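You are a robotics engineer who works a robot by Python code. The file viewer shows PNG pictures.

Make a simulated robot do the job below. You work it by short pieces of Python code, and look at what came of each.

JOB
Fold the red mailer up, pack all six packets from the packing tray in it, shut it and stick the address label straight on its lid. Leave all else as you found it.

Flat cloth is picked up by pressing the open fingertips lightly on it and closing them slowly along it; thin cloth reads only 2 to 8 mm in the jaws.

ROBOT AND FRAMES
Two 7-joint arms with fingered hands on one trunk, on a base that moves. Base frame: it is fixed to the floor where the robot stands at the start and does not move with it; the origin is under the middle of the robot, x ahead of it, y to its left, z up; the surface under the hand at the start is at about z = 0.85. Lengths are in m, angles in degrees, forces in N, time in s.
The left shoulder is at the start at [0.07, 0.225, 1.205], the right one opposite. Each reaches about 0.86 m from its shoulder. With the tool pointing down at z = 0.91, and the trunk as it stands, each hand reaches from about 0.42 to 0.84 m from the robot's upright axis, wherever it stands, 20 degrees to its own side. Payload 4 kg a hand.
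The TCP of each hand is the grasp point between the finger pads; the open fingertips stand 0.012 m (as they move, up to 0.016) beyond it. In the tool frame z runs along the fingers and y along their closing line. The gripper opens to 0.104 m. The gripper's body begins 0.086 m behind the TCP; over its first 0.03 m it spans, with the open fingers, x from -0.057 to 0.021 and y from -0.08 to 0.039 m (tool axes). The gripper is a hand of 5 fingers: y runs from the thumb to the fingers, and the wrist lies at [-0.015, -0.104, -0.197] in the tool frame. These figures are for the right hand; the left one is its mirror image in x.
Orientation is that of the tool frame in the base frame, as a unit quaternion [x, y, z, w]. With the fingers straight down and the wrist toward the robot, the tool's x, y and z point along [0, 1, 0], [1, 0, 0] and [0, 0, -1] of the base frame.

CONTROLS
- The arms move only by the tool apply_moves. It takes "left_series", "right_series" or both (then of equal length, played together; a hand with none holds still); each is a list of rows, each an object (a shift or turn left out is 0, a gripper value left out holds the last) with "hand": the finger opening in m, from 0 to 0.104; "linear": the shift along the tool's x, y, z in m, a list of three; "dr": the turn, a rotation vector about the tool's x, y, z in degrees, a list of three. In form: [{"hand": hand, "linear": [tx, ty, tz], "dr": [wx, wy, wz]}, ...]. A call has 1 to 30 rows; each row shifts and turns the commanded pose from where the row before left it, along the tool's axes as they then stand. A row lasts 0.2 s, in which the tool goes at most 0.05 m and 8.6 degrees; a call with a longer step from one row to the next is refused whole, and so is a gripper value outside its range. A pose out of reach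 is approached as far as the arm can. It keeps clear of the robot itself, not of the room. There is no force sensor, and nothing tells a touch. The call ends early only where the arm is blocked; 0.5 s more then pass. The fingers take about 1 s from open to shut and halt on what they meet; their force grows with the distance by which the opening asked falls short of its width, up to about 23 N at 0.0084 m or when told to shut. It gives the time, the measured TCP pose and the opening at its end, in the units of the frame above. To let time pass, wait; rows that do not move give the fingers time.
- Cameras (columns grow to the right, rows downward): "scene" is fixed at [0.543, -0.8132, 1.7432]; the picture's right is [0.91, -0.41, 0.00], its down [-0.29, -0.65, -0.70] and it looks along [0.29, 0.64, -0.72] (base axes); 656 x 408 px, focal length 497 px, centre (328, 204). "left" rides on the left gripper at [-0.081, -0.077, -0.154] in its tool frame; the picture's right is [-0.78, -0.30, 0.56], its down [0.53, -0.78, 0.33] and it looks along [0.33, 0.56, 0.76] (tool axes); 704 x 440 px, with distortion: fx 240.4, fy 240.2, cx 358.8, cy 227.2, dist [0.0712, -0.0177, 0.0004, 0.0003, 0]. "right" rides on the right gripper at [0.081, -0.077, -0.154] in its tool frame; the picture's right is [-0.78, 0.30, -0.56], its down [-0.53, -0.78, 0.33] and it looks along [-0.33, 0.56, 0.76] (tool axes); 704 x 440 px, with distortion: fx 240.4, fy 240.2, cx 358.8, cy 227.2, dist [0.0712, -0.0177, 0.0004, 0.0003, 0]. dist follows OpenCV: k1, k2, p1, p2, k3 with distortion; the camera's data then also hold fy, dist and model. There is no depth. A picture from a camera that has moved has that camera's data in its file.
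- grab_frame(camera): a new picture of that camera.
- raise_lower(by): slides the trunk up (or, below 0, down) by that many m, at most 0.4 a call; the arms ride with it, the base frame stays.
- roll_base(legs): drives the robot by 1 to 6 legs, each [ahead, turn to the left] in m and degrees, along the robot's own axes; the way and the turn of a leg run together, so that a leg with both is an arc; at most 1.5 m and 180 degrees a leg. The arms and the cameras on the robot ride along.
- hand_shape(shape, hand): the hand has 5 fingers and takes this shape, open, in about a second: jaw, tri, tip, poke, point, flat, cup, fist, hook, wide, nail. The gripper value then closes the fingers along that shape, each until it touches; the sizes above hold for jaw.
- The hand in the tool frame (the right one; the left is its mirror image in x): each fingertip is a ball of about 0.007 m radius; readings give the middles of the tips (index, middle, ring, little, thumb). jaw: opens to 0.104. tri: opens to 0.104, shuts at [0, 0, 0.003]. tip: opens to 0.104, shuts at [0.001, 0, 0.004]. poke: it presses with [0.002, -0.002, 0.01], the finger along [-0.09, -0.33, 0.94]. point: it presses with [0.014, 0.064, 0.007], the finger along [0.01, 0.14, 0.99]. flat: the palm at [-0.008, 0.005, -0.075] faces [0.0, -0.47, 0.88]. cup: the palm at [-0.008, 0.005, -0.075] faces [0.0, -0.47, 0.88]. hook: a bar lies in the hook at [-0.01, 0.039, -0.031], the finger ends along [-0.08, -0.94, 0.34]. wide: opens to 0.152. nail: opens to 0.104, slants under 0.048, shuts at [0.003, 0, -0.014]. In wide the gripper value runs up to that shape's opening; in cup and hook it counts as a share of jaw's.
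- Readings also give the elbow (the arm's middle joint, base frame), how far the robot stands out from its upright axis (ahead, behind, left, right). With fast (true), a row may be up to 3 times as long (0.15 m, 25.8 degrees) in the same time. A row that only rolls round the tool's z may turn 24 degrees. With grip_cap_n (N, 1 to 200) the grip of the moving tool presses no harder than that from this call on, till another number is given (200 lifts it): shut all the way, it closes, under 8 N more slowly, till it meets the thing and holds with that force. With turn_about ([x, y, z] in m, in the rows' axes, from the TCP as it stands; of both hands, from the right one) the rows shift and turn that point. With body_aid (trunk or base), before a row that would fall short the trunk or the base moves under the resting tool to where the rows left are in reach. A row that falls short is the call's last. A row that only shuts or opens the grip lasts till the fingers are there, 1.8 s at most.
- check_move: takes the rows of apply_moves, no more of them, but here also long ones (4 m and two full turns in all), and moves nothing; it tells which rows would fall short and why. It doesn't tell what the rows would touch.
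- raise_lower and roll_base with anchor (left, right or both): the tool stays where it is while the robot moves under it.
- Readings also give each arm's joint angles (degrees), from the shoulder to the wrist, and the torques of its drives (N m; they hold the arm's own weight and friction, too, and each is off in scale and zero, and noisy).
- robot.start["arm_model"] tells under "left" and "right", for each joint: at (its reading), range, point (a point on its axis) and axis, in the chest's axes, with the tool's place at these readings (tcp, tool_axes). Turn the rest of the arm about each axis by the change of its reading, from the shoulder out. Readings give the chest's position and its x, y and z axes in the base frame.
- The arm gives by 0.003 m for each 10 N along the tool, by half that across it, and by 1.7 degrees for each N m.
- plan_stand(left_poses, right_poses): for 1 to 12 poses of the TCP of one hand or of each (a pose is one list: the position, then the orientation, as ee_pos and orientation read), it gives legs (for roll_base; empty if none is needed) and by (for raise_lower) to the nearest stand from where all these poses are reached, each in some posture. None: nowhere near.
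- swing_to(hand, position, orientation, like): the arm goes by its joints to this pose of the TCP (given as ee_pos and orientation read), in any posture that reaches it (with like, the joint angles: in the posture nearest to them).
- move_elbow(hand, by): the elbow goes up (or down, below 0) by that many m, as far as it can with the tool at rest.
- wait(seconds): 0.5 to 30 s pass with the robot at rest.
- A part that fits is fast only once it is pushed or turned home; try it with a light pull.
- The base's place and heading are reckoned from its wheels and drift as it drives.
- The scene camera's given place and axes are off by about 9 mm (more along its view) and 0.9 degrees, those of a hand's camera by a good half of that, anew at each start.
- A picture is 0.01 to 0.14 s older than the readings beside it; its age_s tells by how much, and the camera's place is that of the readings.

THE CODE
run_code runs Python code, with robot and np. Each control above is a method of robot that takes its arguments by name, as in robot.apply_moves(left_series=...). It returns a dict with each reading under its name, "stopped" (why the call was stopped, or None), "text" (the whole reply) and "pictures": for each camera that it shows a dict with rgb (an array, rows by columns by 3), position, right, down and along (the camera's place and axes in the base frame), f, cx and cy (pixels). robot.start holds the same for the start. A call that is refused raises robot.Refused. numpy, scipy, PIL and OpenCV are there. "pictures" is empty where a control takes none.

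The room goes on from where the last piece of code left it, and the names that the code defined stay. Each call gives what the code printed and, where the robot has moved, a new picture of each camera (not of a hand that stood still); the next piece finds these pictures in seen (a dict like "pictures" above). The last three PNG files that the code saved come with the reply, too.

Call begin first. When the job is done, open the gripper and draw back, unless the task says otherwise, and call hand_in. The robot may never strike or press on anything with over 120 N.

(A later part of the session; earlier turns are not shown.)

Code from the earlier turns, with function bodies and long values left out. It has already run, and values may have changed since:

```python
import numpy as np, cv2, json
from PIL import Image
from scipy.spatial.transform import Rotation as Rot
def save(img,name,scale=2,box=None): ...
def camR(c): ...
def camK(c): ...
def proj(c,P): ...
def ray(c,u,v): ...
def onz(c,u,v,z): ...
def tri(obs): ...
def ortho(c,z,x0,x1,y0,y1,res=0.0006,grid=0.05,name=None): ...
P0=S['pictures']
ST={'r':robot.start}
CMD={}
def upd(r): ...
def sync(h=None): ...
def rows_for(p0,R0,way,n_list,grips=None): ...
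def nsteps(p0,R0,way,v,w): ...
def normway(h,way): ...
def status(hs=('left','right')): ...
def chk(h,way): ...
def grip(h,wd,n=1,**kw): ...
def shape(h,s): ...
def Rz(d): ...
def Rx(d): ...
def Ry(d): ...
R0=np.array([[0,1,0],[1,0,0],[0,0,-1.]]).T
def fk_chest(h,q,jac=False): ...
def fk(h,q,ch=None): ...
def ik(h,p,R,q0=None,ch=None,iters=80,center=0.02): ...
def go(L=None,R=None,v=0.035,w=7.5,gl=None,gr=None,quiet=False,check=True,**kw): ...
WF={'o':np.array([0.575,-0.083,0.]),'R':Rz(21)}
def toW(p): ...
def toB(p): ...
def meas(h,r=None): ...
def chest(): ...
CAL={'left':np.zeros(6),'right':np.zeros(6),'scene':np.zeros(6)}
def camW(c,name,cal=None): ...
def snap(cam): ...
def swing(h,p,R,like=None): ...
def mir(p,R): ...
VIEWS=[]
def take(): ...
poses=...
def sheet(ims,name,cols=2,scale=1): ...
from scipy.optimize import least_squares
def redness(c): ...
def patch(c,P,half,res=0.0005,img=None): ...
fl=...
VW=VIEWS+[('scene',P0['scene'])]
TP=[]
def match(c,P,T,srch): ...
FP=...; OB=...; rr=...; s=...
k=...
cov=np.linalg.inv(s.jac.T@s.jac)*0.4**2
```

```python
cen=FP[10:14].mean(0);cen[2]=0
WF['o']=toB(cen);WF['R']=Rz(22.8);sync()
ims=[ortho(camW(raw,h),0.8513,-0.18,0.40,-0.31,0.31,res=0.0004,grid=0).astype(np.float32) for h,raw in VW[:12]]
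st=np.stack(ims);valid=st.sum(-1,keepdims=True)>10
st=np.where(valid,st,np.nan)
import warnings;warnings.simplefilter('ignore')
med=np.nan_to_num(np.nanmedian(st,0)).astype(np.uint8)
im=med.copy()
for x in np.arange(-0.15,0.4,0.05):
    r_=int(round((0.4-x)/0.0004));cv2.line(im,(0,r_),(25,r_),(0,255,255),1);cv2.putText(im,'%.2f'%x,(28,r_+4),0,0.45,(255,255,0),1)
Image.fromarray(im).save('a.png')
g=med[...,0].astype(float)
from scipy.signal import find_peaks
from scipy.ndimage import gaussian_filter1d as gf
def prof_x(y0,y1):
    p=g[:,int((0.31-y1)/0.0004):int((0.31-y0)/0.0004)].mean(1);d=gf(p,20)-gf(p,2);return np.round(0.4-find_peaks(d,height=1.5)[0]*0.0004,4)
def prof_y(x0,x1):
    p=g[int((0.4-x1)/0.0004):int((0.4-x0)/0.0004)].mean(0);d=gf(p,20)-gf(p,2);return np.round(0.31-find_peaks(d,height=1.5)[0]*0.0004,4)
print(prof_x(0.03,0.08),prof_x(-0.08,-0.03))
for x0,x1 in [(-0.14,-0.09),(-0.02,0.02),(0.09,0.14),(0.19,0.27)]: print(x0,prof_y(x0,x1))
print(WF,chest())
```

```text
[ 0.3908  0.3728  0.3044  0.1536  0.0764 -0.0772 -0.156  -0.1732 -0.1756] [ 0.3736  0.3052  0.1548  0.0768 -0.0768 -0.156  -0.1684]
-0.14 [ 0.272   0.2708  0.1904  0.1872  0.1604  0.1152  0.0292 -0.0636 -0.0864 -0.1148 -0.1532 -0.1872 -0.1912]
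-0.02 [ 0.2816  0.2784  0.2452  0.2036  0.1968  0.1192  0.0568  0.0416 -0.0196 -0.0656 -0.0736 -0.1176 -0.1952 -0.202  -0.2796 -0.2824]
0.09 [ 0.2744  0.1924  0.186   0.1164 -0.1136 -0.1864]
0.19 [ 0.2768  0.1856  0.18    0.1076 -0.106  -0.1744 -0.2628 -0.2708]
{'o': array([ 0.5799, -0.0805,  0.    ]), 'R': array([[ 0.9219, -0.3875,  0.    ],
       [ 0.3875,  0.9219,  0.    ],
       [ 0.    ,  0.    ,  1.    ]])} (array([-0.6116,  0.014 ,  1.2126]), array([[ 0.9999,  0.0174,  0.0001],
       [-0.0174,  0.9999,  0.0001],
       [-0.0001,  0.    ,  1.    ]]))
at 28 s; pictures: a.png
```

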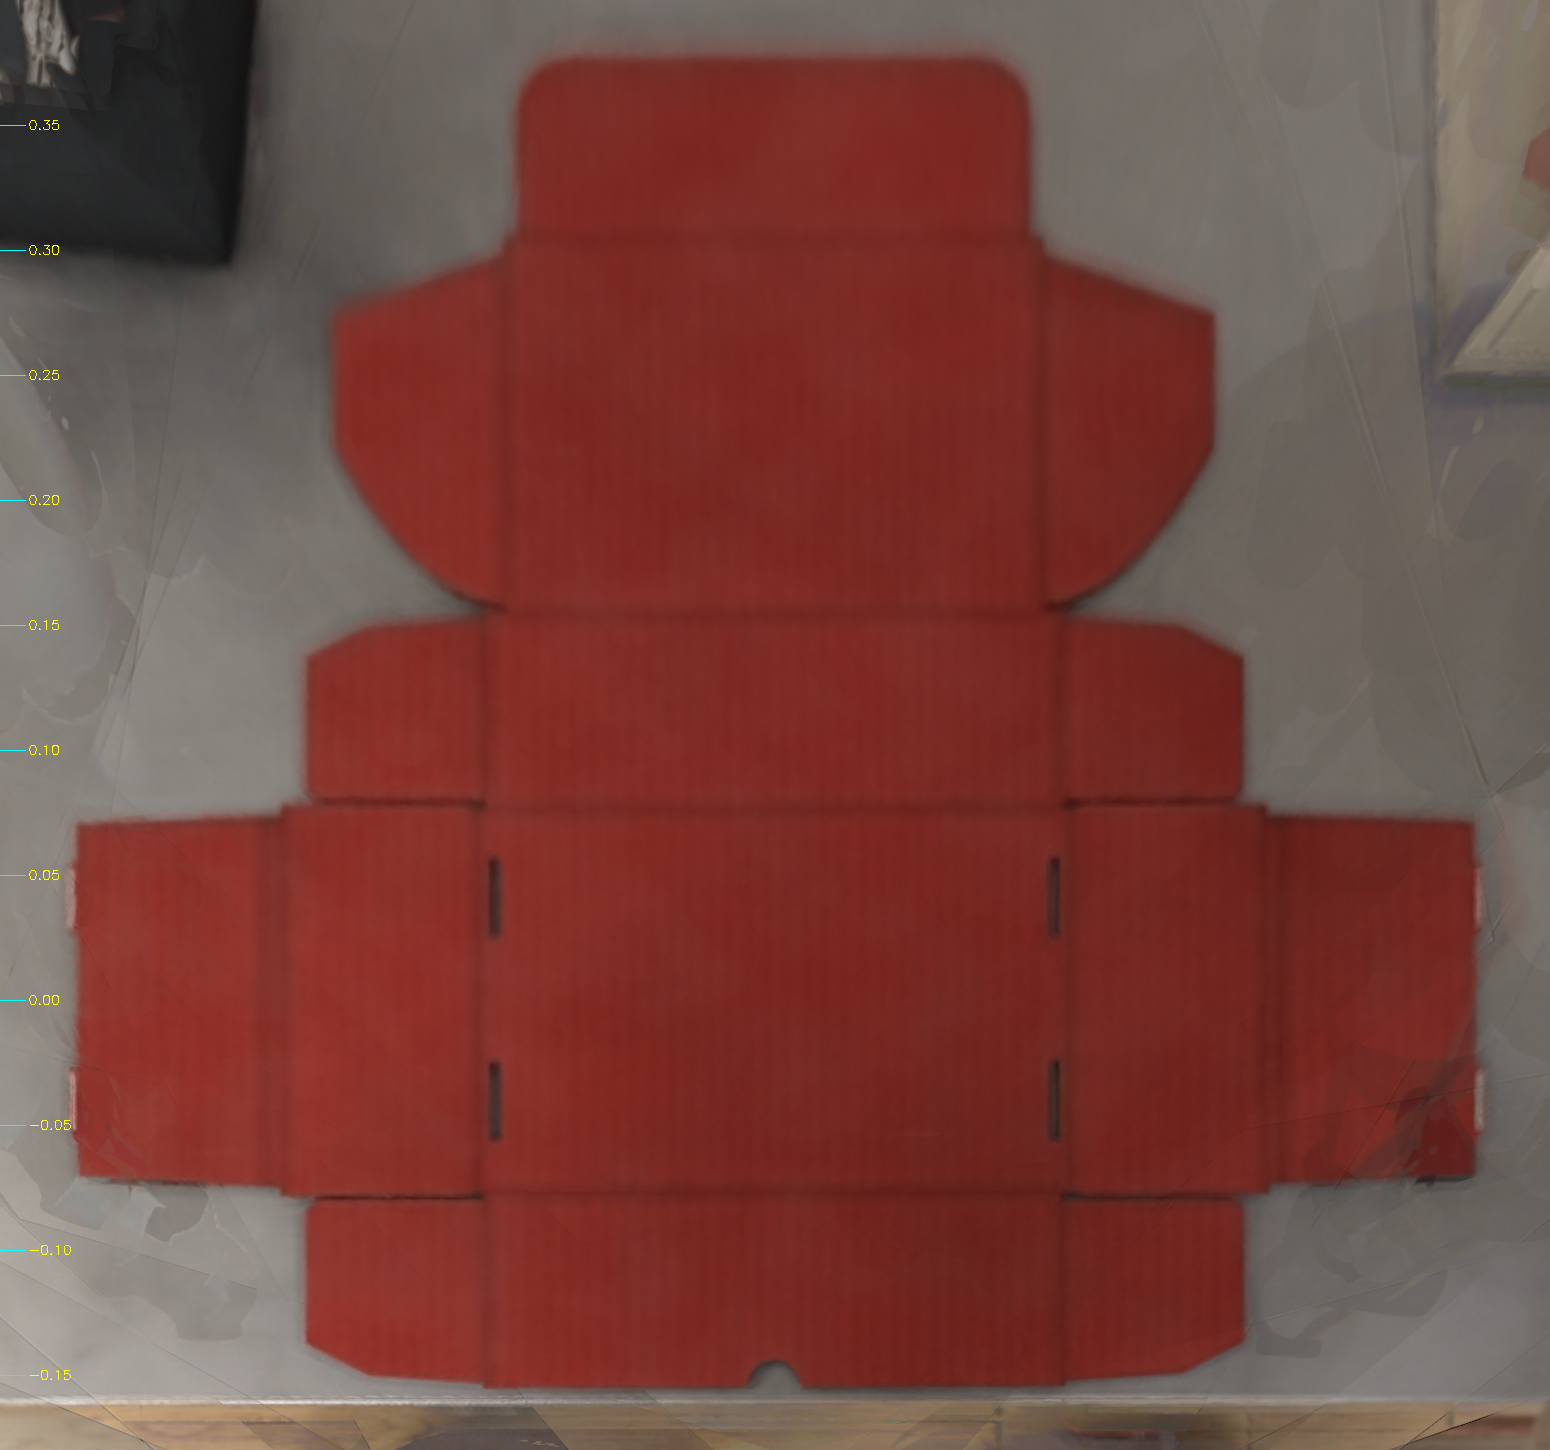

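```python
def cam_in_tool(h):
    c=snap(h);p,R=meas(h);return R.T@(c['position']-p),R.T@camR(c).T,c
CT={h:cam_in_tool(h) for h in ['left','right']}
def cam_at(h,p,R):
    t,Rc,c=CT[h];d=dict(c);d['position']=p+R@t;M=R@Rc;d['right'],d['down'],d['along']=M[:,0],M[:,1],M[:,2];return d
def lookposes(h,campos,target,pix=None,show=6):
    t,Rc,c=CT[h]
    if pix is None: pix=(500,170) if h=='left' else (210,170)
    d_t=Rc@(camR(c)@ray(c,*pix));d_w=np.array(target,float)-campos;d_w/=np.linalg.norm(d_w)
    Rb=Rot.align_vectors([d_w],[d_t])[0].as_matrix();out=[]
    for a_ in range(0,360,15):
        R=Rot.from_rotvec(d_w*np.radians(a_)).as_matrix()@Rb;p=np.array(campos)-R@t
        q,e,ea,mg=ik(h,p,R,iters=40)
        if e<0.002 and ea<1: out.append((np.degrees(Rot.from_matrix(CMD[h][1].T@R).magnitude()),mg,p,R,q))
    out.sort(key=lambda o:o[0]-min(o[1],20))
    for o in out[:show]: print('rot %.0f margin %.0f'%o[:2],o[2],'z',o[3][:,2],np.round(o[4]))
    return out
o=lookposes('left',np.array([-0.05,0.08,1.13]),np.array([-0.05,-0.12,1.10]))
```

```text
rot 58 margin 46 [-0.041  -0.0531  0.9917] z [-0.4616 -0.8119 -0.3574] [ 52.  23. -54.  76. 109. -47.  18.]
rot 59 margin 50 [-0.0716 -0.0533  0.9934] z [-0.5062 -0.8308 -0.2314] [ 52.  27. -58.  83. 109. -46.  36.]
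rot 61 margin 42 [-0.011 -0.054  0.998] z [-0.3856 -0.7953 -0.4678] [ 52.  19. -49.  70. 109. -49.   0.]
rot 63 margin 54 [-0.1007 -0.0547  1.0028] z [-0.5163 -0.8507 -0.0983] [ 53.  31. -62.  89. 110. -45.  53.]
rot 66 margin 38 [ 0.0163 -0.0561  1.0117] z [-0.2832 -0.7823 -0.5548] [ 54.  15. -45.  64. 109. -50. -17.]
rot 70 margin 49 [-0.1263 -0.0572  1.0193] z [-0.4912 -0.8704  0.0329] [ 54.  33. -65.  95. 112. -45.  70.]
at 28 s; pictures: none, as the robot has not moved
```

```python
def seg(a,b,r0,r1,n): return [np.r_[np.array(a)+(np.array(b)-np.array(a))*t,r0+(r1-r0)*t] for t in np.linspace(0,1,n)]
WR=np.array([-0.015,-0.104,-0.197])
def hand_spheres(tips=None):
    s=seg(WR,[-0.015,-0.045,-0.125],0.048,0.038,4)
    for x in [0.005,-0.018,-0.04]: s+=seg([x,-0.04,-0.12],[x,0.018,-0.075],0.018,0.015,4)
    s+=seg([0.03,-0.09,-0.18],[0.085,-0.085,-0.165],0.015,0.022,3)
    if tips is None: tips=[[0.006,0.059,0.003],[-0.011,0.059,0.004],[-0.028,0.06,0],[-0.043,0.057,-0.019],[0,-0.06,0.002]]
    for i in range(4):
        b=np.array([0.012-0.019*i,0.022,-0.072]);m=(b+tips[i])/2+[0,0.012,-0.005]
        s+=seg(b,m,0.011,0.01,3)+seg(m,tips[i],0.01,0.007,4)
    s+=seg([0,-0.04,-0.09],tips[4],0.02,0.008,7)
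    return np.array(s)
def body(h,p,R,q=None,tips=None):
    m=np.array([1,1,1.]) if h=='right' else np.array([-1,1,1.])
    if tips is None: tips=np.array(ST['r'][h+'_fingertips'])*m
    s=hand_spheres(np.array(tips));P=(s[:,:3]*m)@R.T+p;out=np.c_[P,s[:,3]]
    if q is not None:
        c,C=chest();pt=fk_chest(h,q,True)[3];el=c+C@pt[3];wr=c+C@pt[5];sh=c+C@pt[1]
        out=np.r_[out,np.array(seg(el,wr,0.06,0.055,7)),np.array(seg(sh,el,0.06,0.06,5))]
    return out
def clear(A,B):
    return (np.linalg.norm(A[:,None,:3]-B[None,:,:3],axis=-1)-A[:,None,3]-B[None,:,3]).min()
pr,Rr=np.array([-0.03,-0.05,1.0]),R0
qr=ik('right',pr,Rr)[0];Br=body('right',pr,Rr,qr)
o=lookposes('left',np.array([-0.03,0.11,1.07]),pr+[0,0,0.03],pix=(540,200),show=0)
for x in o[:12]:
    B=body('left',x[2],x[3],x[4]);print(round(x[0]),round(x[1]),x[2],'clear %.3f'%clear(B,Br),'minz %.3f'%(B[:,2]-B[:,3]).min())
```

```text
48 52 [-0.0212 -0.0025  0.9146] clear 0.074 minz 0.864
49 47 [ 0.0105 -0.0041  0.9209] clear 0.063 minz 0.886
51 56 [-0.0535 -0.003   0.9164] clear 0.065 minz 0.853
54 42 [ 0.0394 -0.0076  0.9349] clear 0.059 minz 0.912
57 57 [-0.0841 -0.0055  0.9264] clear 0.057 minz 0.854
63 36 [ 0.0635 -0.0128  0.9557] clear 0.062 minz 0.920
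67 51 [-0.1111 -0.0098  0.9436] clear 0.056 minz 0.867
73 32 [ 0.0813 -0.0194  0.9819] clear 0.061 minz 0.936
77 47 [-0.1326 -0.0157  0.9671] clear 0.060 minz 0.892
85 40 [ 0.0916 -0.0268  1.0116] clear 0.054 minz 0.958
89 45 [-0.147  -0.0227  0.9951] clear 0.058 minz 0.925
97 39 [ 0.0935 -0.0346  1.0429] clear 0.055 minz 0.985
at 28 s; pictures: none, as the robot has not moved
```

```python
x=o[3];dz=np.array([0,0,0.05])
go(L=([0.0,0.12,1.08],x[3]),R=([-0.03,-0.15,1.08],Rr))
go(L=(x[2]+dz,x[3]),R=(pr+dz,Rr))
HS={}
ims=[]
def shot(tag):
    c=snap('left');HS[tag]=(c,meas('right'),np.array(ST['r']['right_fingertips']));ims.append(c['rgb'][0:400,330:704]);print(tag,ST['r']['right_fingertips'],ST['r']['right_gripper_width'])
shot('jaw')
grip('right',0.0);shot('jaw0')
shape('right','poke');shot('poke')
shape('right','point');shot('point')
shape('right','tip');grip('right',0.03);shot('tip30')
shape('right','nail');grip('right',0.048);shot('nail48')
grip('right',0.025);shot('nail25')
grip('right',0.0);shot('nail0')
sheet(ims[:4],'a.png',2,2);sheet(ims[4:],'b.png',2,2)
```

```text
left pos [0.0018 0.1188 1.0792] err mm [ 1.8 -1.2 -0.8] ang 0.3 w 0.1037 jaw q [76.6, 50.2, -78.3, 82.3, 142.6, -39.9, -9.9]
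right pos [-0.031  -0.1501  1.0795] err mm [-1.  -0.1 -0.5] ang 0.3 w 0.1035 jaw q [106.5, 43.0, -98.4, 105.7, -111.1, 72.4, -113.9]
left pos [ 0.0423 -0.0077  0.985 ] err mm [ 2.9 -0.1  0.1] ang 0.2 w 0.1037 jaw q [68.5, 28.1, -78.2, 65.6, 138.6, -32.1, -16.0]
right pos [-0.0324 -0.0498  1.0503] err mm [-2.4  0.2  0.3] ang 0.3 w 0.1035 jaw q [103.3, 27.5, -99.5, 101.5, -115.5, 74.2, -101.7]
jaw [[0.0062, 0.0575, 0.0037], [-0.0112, 0.0593, 0.0035], [-0.0277, 0.059, 0.0001], [-0.0434, 0.0565, -0.0186], [0.0007, -0.0591, 0.0026]] 0.1035
jaw0 [[0.0068, 0.0033, 0.0035], [-0.0108, 0.0017, 0.0026], [-0.0278, 0.0035, -0.0007], [-0.0434, 0.0058, -0.012], [0.0005, -0.0063, 0.0015]] 0.0002
right poke [[0.0011, 0.007, 0.005], [-0.009, -0.004, -0.0419], [-0.0248, -0.0074, -0.0488], [-0.0381, -0.0076, -0.056], [0.0109, 0.0, -0.0379]] 0.0002 None
poke [[0.0011, 0.007, 0.005], [-0.009, -0.004, -0.0419], [-0.0248, -0.0074, -0.0488], [-0.0381, -0.0076, -0.056], [0.0109, 0.0, -0.0379]] 0.0002
right point [[0.0137, 0.0658, -0.0011], [-0.0093, -0.0077, -0.055], [-0.0262, -0.0092, -0.0579], [-0.0386, -0.0094, -0.0612], [0.019, 0.033, -0.0258]] 0.0002 None
point [[0.0137, 0.0658, -0.0011], [-0.0093, -0.0077, -0.055], [-0.0262, -0.0092, -0.0579], [-0.0386, -0.0094, -0.0612], [0.019, 0.033, -0.0258]] 0.0002
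right tip [[0.0008, 0.0585, 0.0033], [-0.0091, -0.0038, -0.0479], [-0.0252, -0.0078, -0.0563], [-0.0372, -0.0095, -0.0625], [0.0015, -0.0514, 0.0045]] 0.0995 None
tip30 [[0.001, 0.0168, 0.0036], [-0.0092, -0.0029, -0.0481], [-0.0252, -0.0064, -0.0561], [-0.0363, -0.0089, -0.0609], [0.0, -0.018, 0.0015]] 0.0284
right nail [[0.0004, 0.0548, 0.0031], [-0.0095, -0.0042, -0.0472], [-0.025, -0.0074, -0.0541], [-0.0366, -0.0102, -0.0614], [0.0004, -0.0579, 0.0015]] 0.0994 None
nail48 [[0.0008, 0.0308, -0.0139], [-0.0095, -0.0042, -0.0472], [-0.025, -0.0074, -0.0541], [-0.0357, -0.0079, -0.0622], [0.0015, -0.0319, -0.0136]] 0.0489
nail25 [[0.0018, 0.018, -0.0141], [-0.009, -0.0048, -0.0479], [-0.025, -0.0074, -0.0541], [-0.0357, -0.0079, -0.0622], [0.0014, -0.0197, -0.0144]] 0.0236
nail0 [[0.0041, 0.0043, -0.013], [-0.009, -0.0048, -0.0479], [-0.025, -0.0074, -0.0541], [-0.0357, -0.0079, -0.0622], [0.0026, -0.0066, -0.0145]] 0.0
at 47 s; pictures: scene, right, left, a.png, b.png
```

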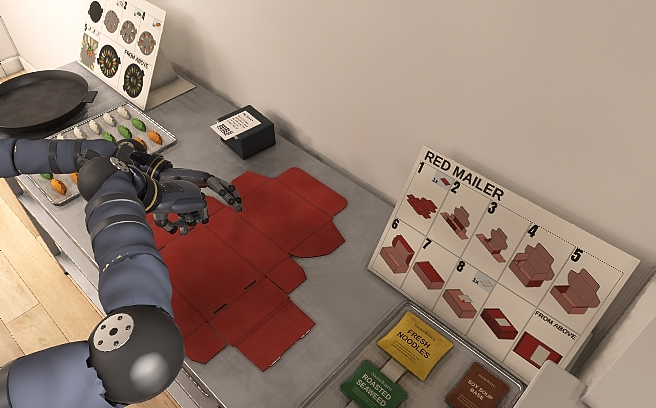

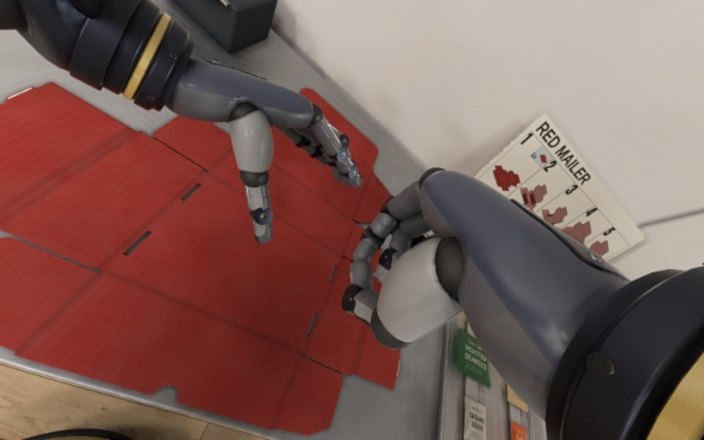

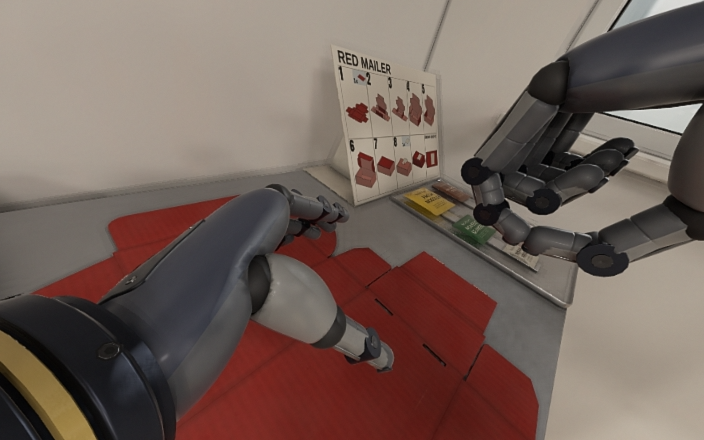

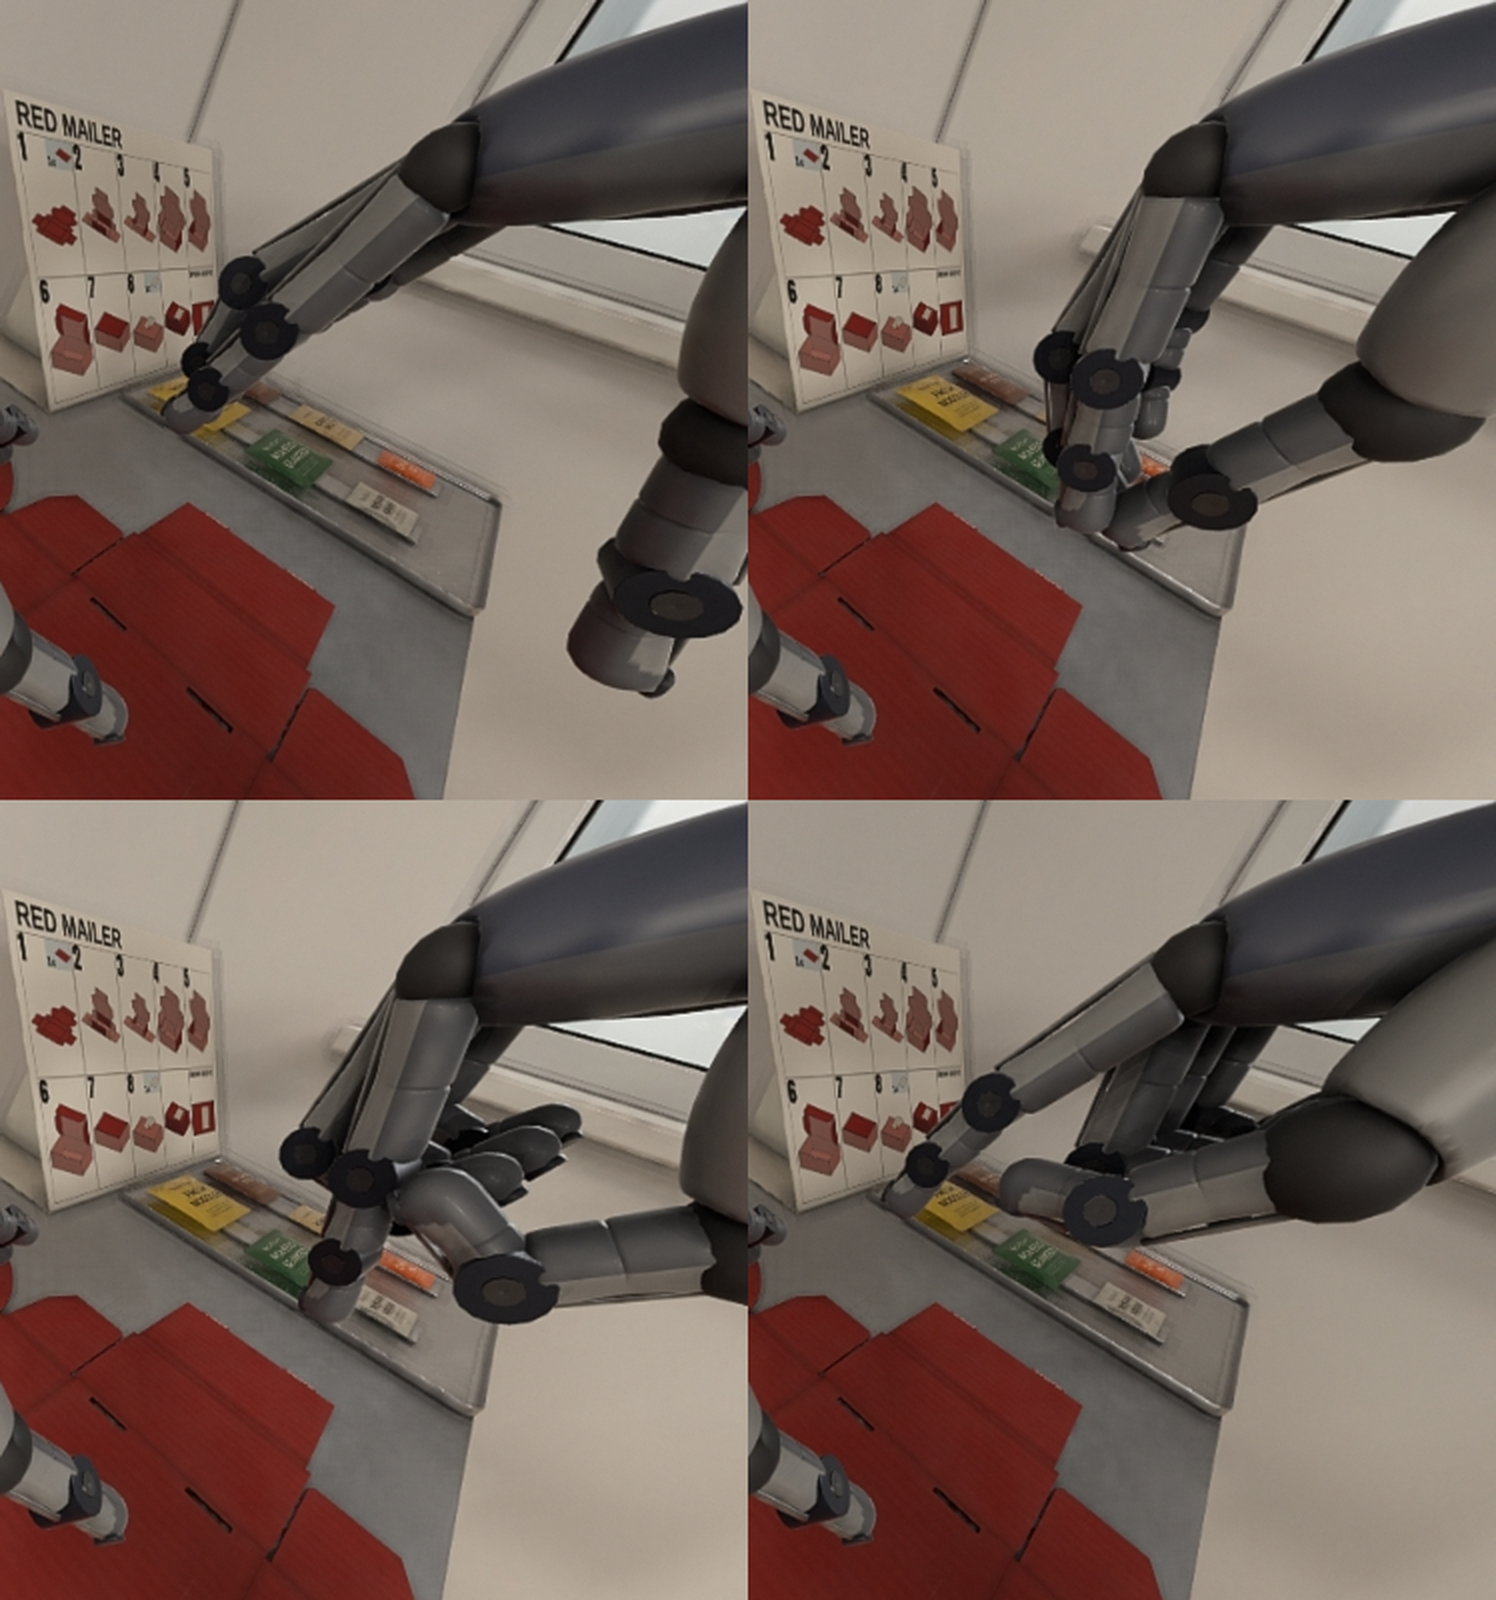

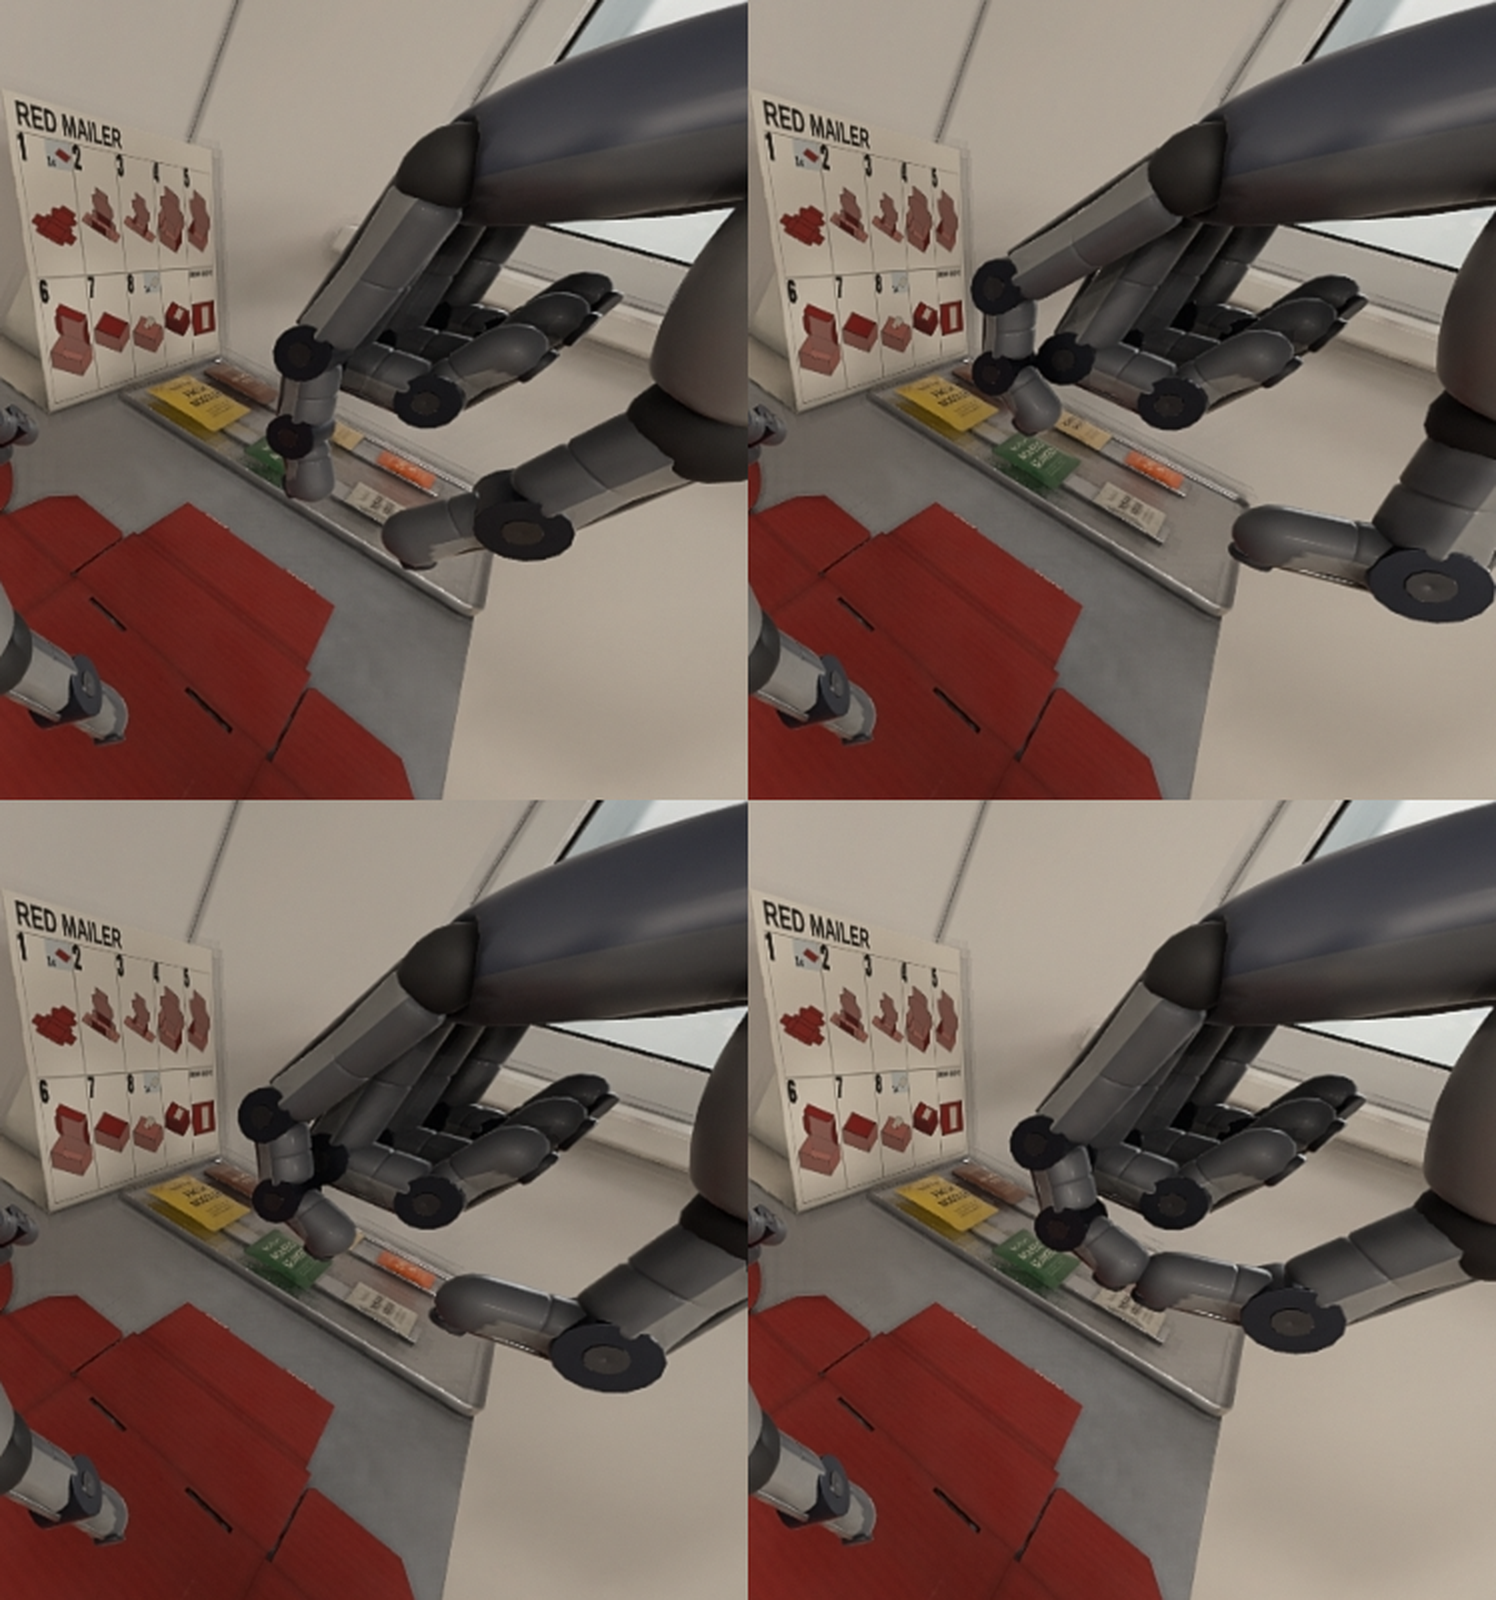

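```python
def planeview(c,o,ax,ay,ra,rb,res=0.0003,grid=0.01,lab=0.02):
    A=np.arange(ra[0],ra[1],res);B=np.arange(rb[0],rb[1],res)
    P=np.asarray(o)+A[None,:,None]*np.asarray(ax)+B[:,None,None]*np.asarray(ay)
    uv=np.nan_to_num(proj(c,P),nan=-99).astype(np.float32)
    im=cv2.remap(np.ascontiguousarray(c['rgb']).astype(np.uint8),uv[...,0],uv[...,1],cv2.INTER_CUBIC)
    if grid:
        ov=im.copy()
        for a_ in np.arange(np.ceil(ra[0]/grid)*grid,ra[1],grid): k=int(round((a_-ra[0])/res));cv2.line(ov,(k,0),(k,im.shape[0]),(0,255,255),1)
        for b_ in np.arange(np.ceil(rb[0]/grid)*grid,rb[1],grid): k=int(round((b_-rb[0])/res));cv2.line(ov,(0,k),(im.shape[1],k),(0,255,255),1)
        im=cv2.addWeighted(im,0.8,ov,0.2,0)
        for a_ in np.arange(np.ceil(ra[0]/lab)*lab,ra[1],lab): cv2.putText(im,'%d'%round(a_*1000),(int((a_-ra[0])/res)+1,11),0,0.4,(255,255,0),1)
        for b_ in np.arange(np.ceil(rb[0]/lab)*lab,rb[1],lab): cv2.putText(im,'%d'%round(b_*1000),(1,int((b_-rb[0])/res)-1),0,0.4,(255,255,0),1)
    return im
def gam(im,g=0.7): return (255*(im/255.)**g).astype(np.uint8)
ims=[]
for tag,xo in [('jaw0',0.005),('poke',0.004),('point',0.013),('tip30',0.002),('nail48',0.002),('nail0',0.003)]:
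    c,(p,R),tips=HS[tag]
    im=gam(planeview(c,p+R[:,0]*xo,R[:,1],R[:,2],(-0.08,0.085),(-0.115,0.025),res=0.00025))
    for t in tips[[0,4]]: cv2.circle(im,(int((t[1]+0.08)/0.00025),int((t[2]+0.115)/0.00025)),28,(0,255,0),1)
    ims.append(im)
sheet(ims,'a.png',3,1)
```

```text
at 47 s; pictures: a.png
```

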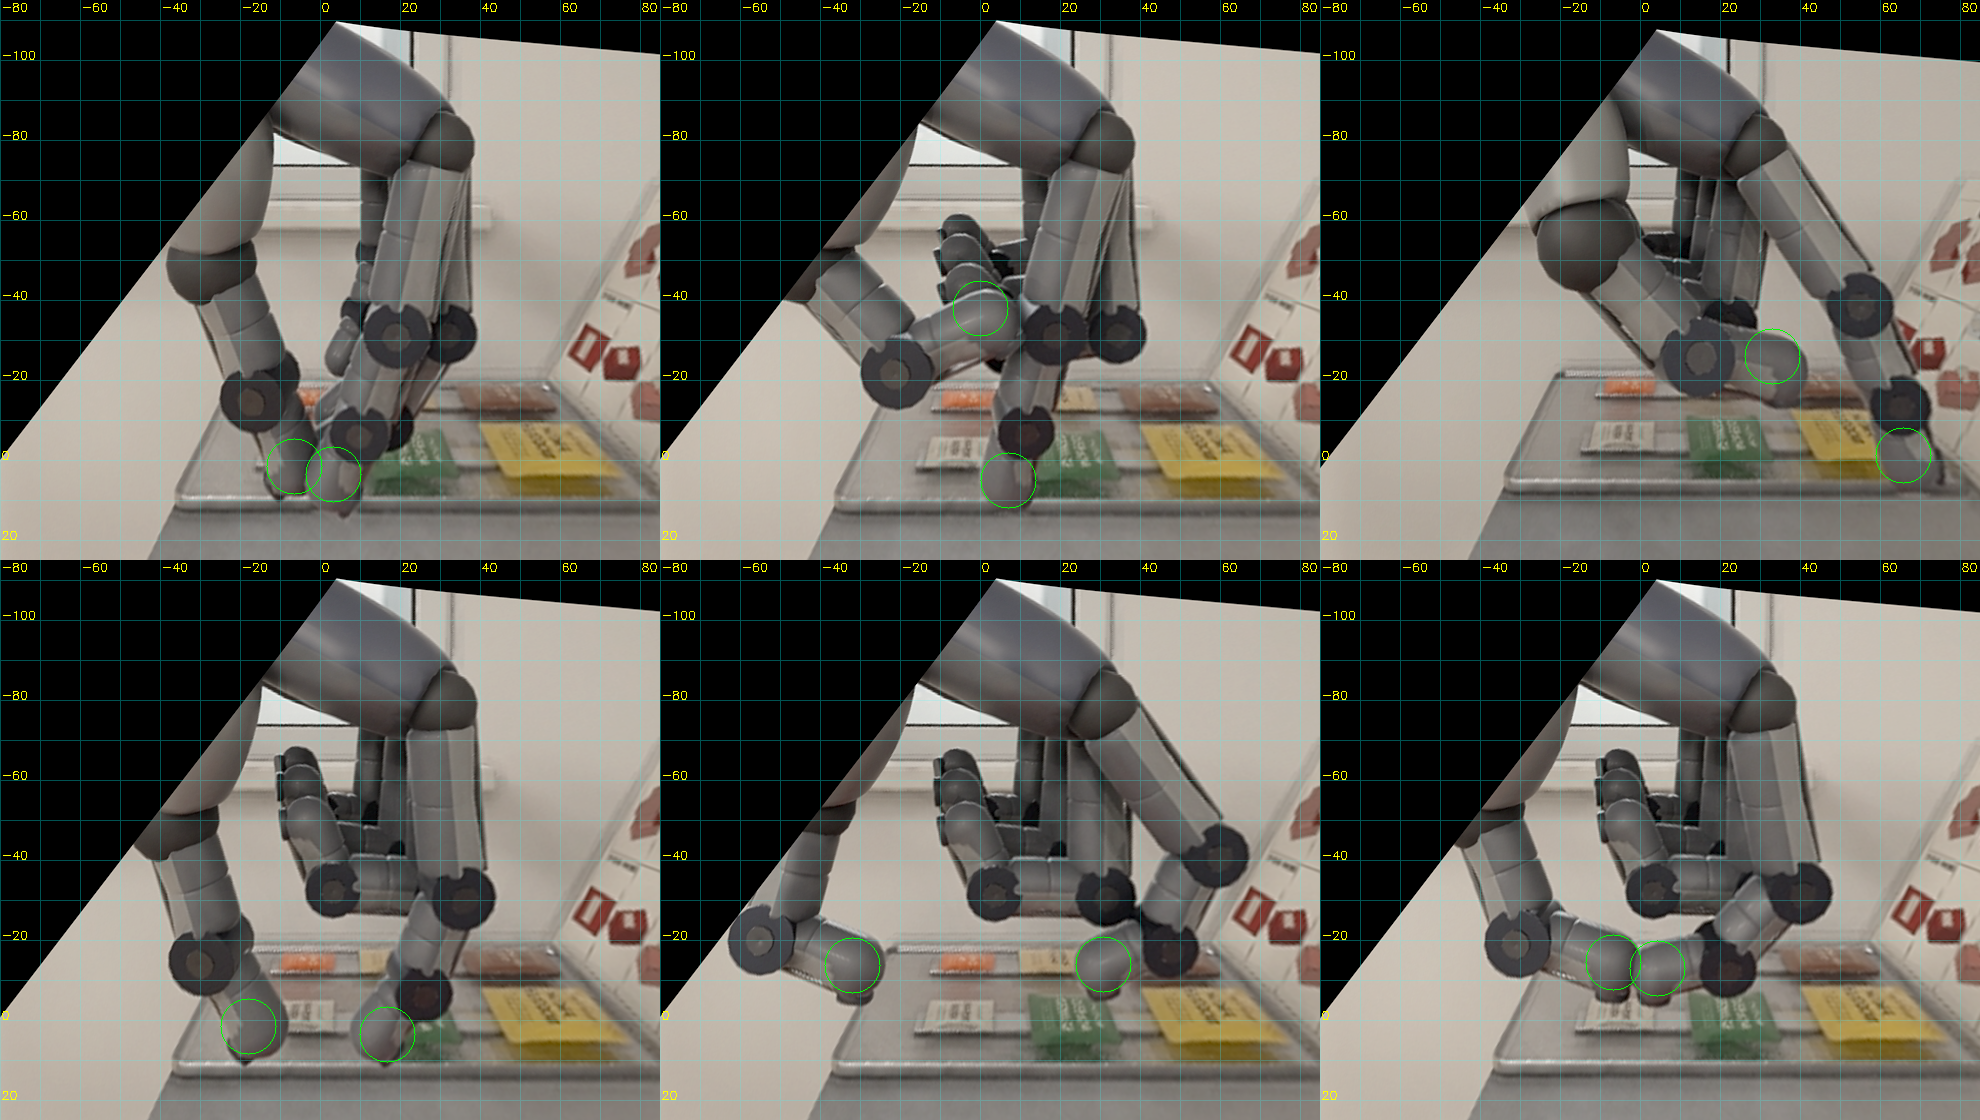

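```python
go(L=([0.02,0.14,1.08],None),R=([-0.03,-0.15,1.1],None))
go(L=([-0.03,0.25,1.08],Rz(-30)@R0),R=([-0.05,-0.2,1.13],Ry(-20)@R0))
q,e,ea,mg=ik('right',[-0.03,-0.22,1.1],Rz(20)@R0,q0=[80,45,-70,100,90,-70,40]);print(q,e,mg)
swing('right',[-0.03,-0.22,1.1],Rz(20)@R0,like=q)
print(ST['r']['text'])
```

```text
left pos [0.0221 0.142  1.0808] err mm [2.1 2.  0.8] ang 0.2 w 0.1037 jaw q [72.8, 47.8, -70.9, 75.0, 139.1, -46.6, -10.6]
right pos [-0.0326 -0.1506  1.1   ] err mm [-2.6 -0.6  0. ] ang 0.3 w 0.0 nail q [107.8, 42.8, -96.9, 105.0, -109.0, 74.0, -115.3]
left pos [-0.0268  0.2494  1.0786] err mm [ 3.2 -0.6 -1.4] ang 0.1 w 0.1037 jaw q [101.4, 59.3, -92.3, 100.5, 88.6, -60.3, 14.2]
right pos [-0.0503 -0.1998  1.1296] err mm [-0.3  0.2 -0.4] ang 0.7 w 0.0 nail q [109.6, 58.5, -98.0, 123.6, -130.1, 68.7, -107.0]
[ 90.4781  54.4289 -74.3499 101.5755  77.1082 -72.3774  26.9722] 3.554447978966673e-16 42.42450991031755
right pos [-0.0297 -0.2211  1.0995] err mm [ 0.3 -1.1 -0.5] ang 0.2 w 0.0 nail q [89.5, 54.5, -73.7, 101.8, 76.3, -72.2, 27.1]
time_s: 57.1
left_ee_pos: [0.4578, 0.1392, 1.0818]
left_orientation: [0.751, 0.661, 0.0, 0.001]
left_gripper_width: 0.1037
left_shape: jaw
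left_fingertips: [[-0.0061, 0.0575, 0.002], [0.0117, 0.0594, 0.0042], [0.028, 0.0594, -0.0002], [0.0427, 0.0574, -0.0198], [0.0002, -0.0597, 0.0021]]
left_joint angles: [102.0, 59.4, -93.7, 100.7, 88.6, -59.3, 14.3]
left_joint torques: [8.83, -1.52, 4.16, -1.26, -0.13, 0.69, -0.1]
left_elbow: [0.0585, 0.2515, 1.2465]
right_ee_pos: [0.6383, -0.2958, 1.0995]
right_orientation: [0.401, 0.916, 0.001, 0.001]
right_gripper_width: 0.0
right_shape: nail
right_fingertips: [[0.0053, 0.0032, -0.0143], [-0.0089, -0.001, -0.0593], [-0.0255, -0.0038, -0.0664], [-0.0371, -0.005, -0.0697], [0.0013, -0.0064, -0.0159]]
right_joint angles: [89.5, 54.5, -73.7, 101.8, 76.3, -72.2, 27.1]
right_joint torques: [13.23, -1.32, 6.44, -1.65, -0.26, 0.22, -0.2]
right_elbow: [0.4458, -0.6494, 1.2141]
trunk travel left (down, up): [-0.7, 0.24]
robot x, y, heading: [0.0086, -0.302, 21.8]
stands out: [0.661, 0.27, 0.568, 0.557]
chest position: [0.0109, -0.3039, 1.2092]
chest axes: [[0.9285, 0.3713, -0.0003], [-0.3713, 0.9285, 0.0001], [0.0003, 0.0, 1.0]]
at 57 s; pictures: scene, right, left
```

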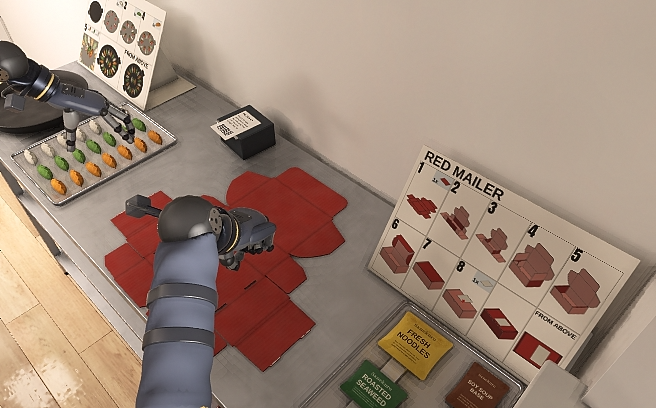

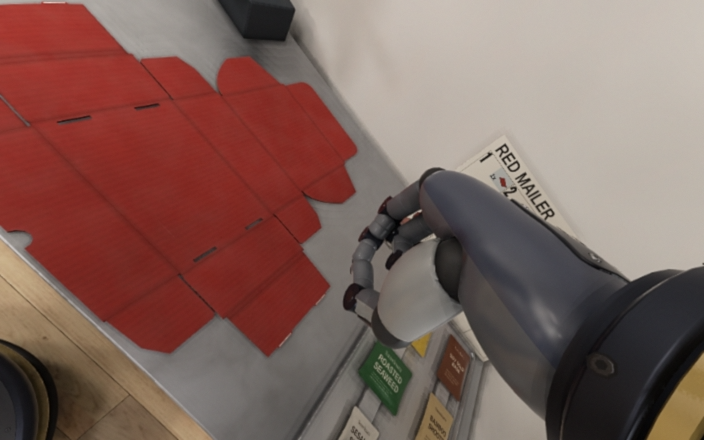

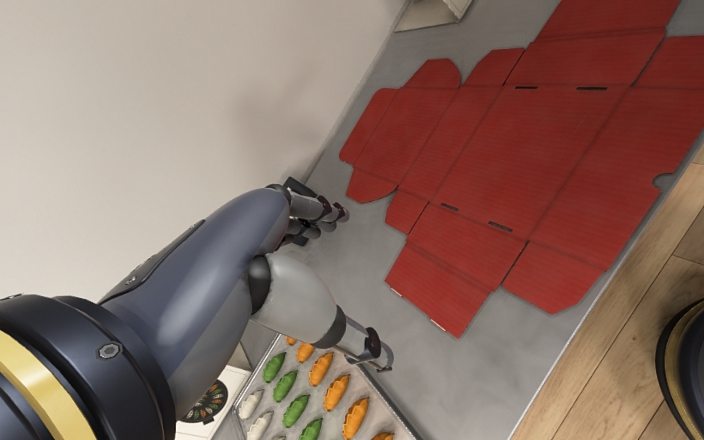

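```python
ZB=0.8505
PAN={'base':(None,None,[(-.0768,-.1184),(-.0768,.1184),(.0768,.1184),(.0768,-.1184)]),
'F':('base',((-.0768,0),(0,1)),[(-.0768,-.115),(-.155,-.115),(-.155,-.01),(-.145,0),(-.155,.01),(-.155,.115),(-.0768,.115)]),
'B':('base',((.0768,0),(0,-1)),[(.0768,-.115),(.1545,-.115),(.1545,.115),(.0768,.115)]),
'lid':('B',((.1545,0),(0,-1)),[(.1545,-.107),(.305,-.107),(.305,.107),(.1545,.107)]),
'tuck':('lid',((.305,0),(0,-1)),[(.305,-.102),(.358,-.102),(.372,-.096),(.377,-.083),(.377,.083),(.372,.096),(.358,.102),(.305,.102)])}
for s_,n in [(1,'L'),(-1,'R')]:
    m=lambda l:[(x,s_*y) for x,y in l]
    PAN['eF'+n]=('F',((0,s_*.115),(s_,0)),m([(-.080,.115),(-.080,.184),(-.084,.187),(-.136,.187),(-.149,.163),(-.153,.115)]))
    PAN['eB'+n]=('B',((0,s_*.115),(s_,0)),m([(.080,.115),(.080,.184),(.084,.187),(.137,.187),(.149,.163),(.153,.115)]))
    PAN['d'+n]=('lid',((0,s_*.107),(s_,0)),m([(.157,.107),(.159,.12),(.168,.135),(.19,.157),(.222,.176),(.274,.176),(.298,.107)]))
    PAN['S'+n]=('base',((0,s_*.1184),(s_,0)),m([(-.078,.1184),(-.078,.196),(.078,.196),(.078,.1184)]))
    PAN['T'+n]=('S'+n,((0,s_*.196),(s_,0)),m([(-.074,.196),(-.074,.2028),(.074,.2028),(.074,.196)]))
    PAN['I'+n]=('T'+n,((0,s_*.2028),(s_,0)),m([(-.073,.2028),(-.070,.279),(.070,.279),(.073,.2028)]))
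BOX={'x':0.,'y':0.,'yaw':0.,'z':0.,'rx':0.,'ry':0.}
for k in PAN:
    if k!='base': BOX[k]=0.
def panT(n,B):
    par,hg,_=PAN[n]
    if par is None: return Rz(B['yaw'])@Ry(B['ry'])@Rx(B['rx']),np.array([B['x'],B['y'],ZB+B['z']])
    R,t=panT(par,B);o=np.r_[hg[0],0];Rh=Rot.from_rotvec(np.r_[hg[1],0]*np.radians(B[n])).as_matrix()
    return R@Rh,t+R@(o-Rh@o)
def pp(n,x,y,z=0,B=None,**kw):
    B=dict(B or BOX,**kw);R,t=panT(n,B);return R@np.array([x,y,z])+t
def poly(n,B):
    R,t=panT(n,B);return np.c_[np.array(PAN[n][2]),np.zeros(len(PAN[n][2]))]@R.T+t
def overlay(c,B=None,scale=2,only=None,box=None,g=0.8,tips=True,pts=None):
    B=B or BOX
    im=gam(cv2.resize(np.ascontiguousarray(c['rgb']).astype(np.uint8),None,fx=scale,fy=scale,interpolation=cv2.INTER_CUBIC),g)
    ov=im.copy()
    for n in (only if only is not None else PAN):
        P=poly(n,B);P=np.concatenate([np.linspace(P[i],P[(i+1)%len(P)],8) for i in range(len(P))])
        uv=(proj(c,P)+0.5)*scale-0.5
        for a_,b_ in zip(uv[:-1],uv[1:]):
            if np.isfinite(a_).all() and np.isfinite(b_).all() and np.abs(np.r_[a_,b_]).max()<1e4: cv2.line(ov,tuple(np.round(a_*16).astype(int)),tuple(np.round(b_*16).astype(int)),(0,255,255),1,cv2.LINE_AA,4)
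    for P in (pts if pts is not None else []):
        uv=(proj(c,P)+0.5)*scale-0.5
        if np.isfinite(uv).all(): cv2.circle(ov,tuple(np.round(uv).astype(int)),4,(255,255,0),1,cv2.LINE_AA)
    im=cv2.addWeighted(im,0.35,ov,0.65,0)
    if box: im=im[int(box[1]*scale):int(box[3]*scale),int(box[0]*scale):int(box[2]*scale)]
    return im
LAST={}
def look(B=None,only=None,cams=('scene','left','right'),scale=2,pts=None):
    for k,cam in enumerate(cams):
        c=snap(cam);LAST[cam]=c
        im=overlay(c,B,scale*(2 if cam=='scene' else 1),only,box=(60,40,400,400) if cam=='scene' else None,pts=pts)
        Image.fromarray(im).save('abc'[k]+'.png')
def tipsW(h):
    p,R=meas(h);return np.array(ST['r'][h+'_fingertips'])@R.T+p
def wait(t=0.5): return upd(robot.wait(seconds=t))
shape('left','tip');grip('left',0.07)
RL=Rz(-90)@R0
go(L=[([0.04,0.1,0.98],RL),([0.045,0.04,0.88],RL)])
wait();status();print(tipsW('left'))
look()
```

```text
left tip [[-0.0012, 0.0577, 0.0034], [0.0084, -0.0027, -0.0441], [0.0251, -0.006, -0.0519], [0.037, -0.009, -0.057], [0.0002, -0.0597, 0.0021]] 0.1033 None
left pos [0.046  0.0398 0.8805] err mm [ 1.  -0.2  0.5] ang 0.2 w 0.0678 tip q [75.8, 10.0, -84.1, 36.7, 114.5, -66.2, -72.5]
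left pos [0.0459 0.0403 0.8805] err mm [0.9 0.3 0.5] ang 0.2 w 0.0678 tip q [75.8, 10.1, -84.1, 36.9, 114.4, -66.1, -72.4]
right pos [-0.0302 -0.2204  1.0994] err mm [-0.2 -0.4 -0.6] ang 0.1 w 0.0 nail q [89.5, 54.4, -73.7, 101.9, 76.3, -72.4, 27.2]
[[ 0.046  -0.002   0.8763]
 [ 0.0548  0.0446  0.9278]
 [ 0.0706  0.0476  0.9358]
 [ 0.0817  0.0485  0.9422]
 [ 0.0465  0.0834  0.8777]]
at 63 s; pictures: scene, left, a.png, b.png, c.png
```

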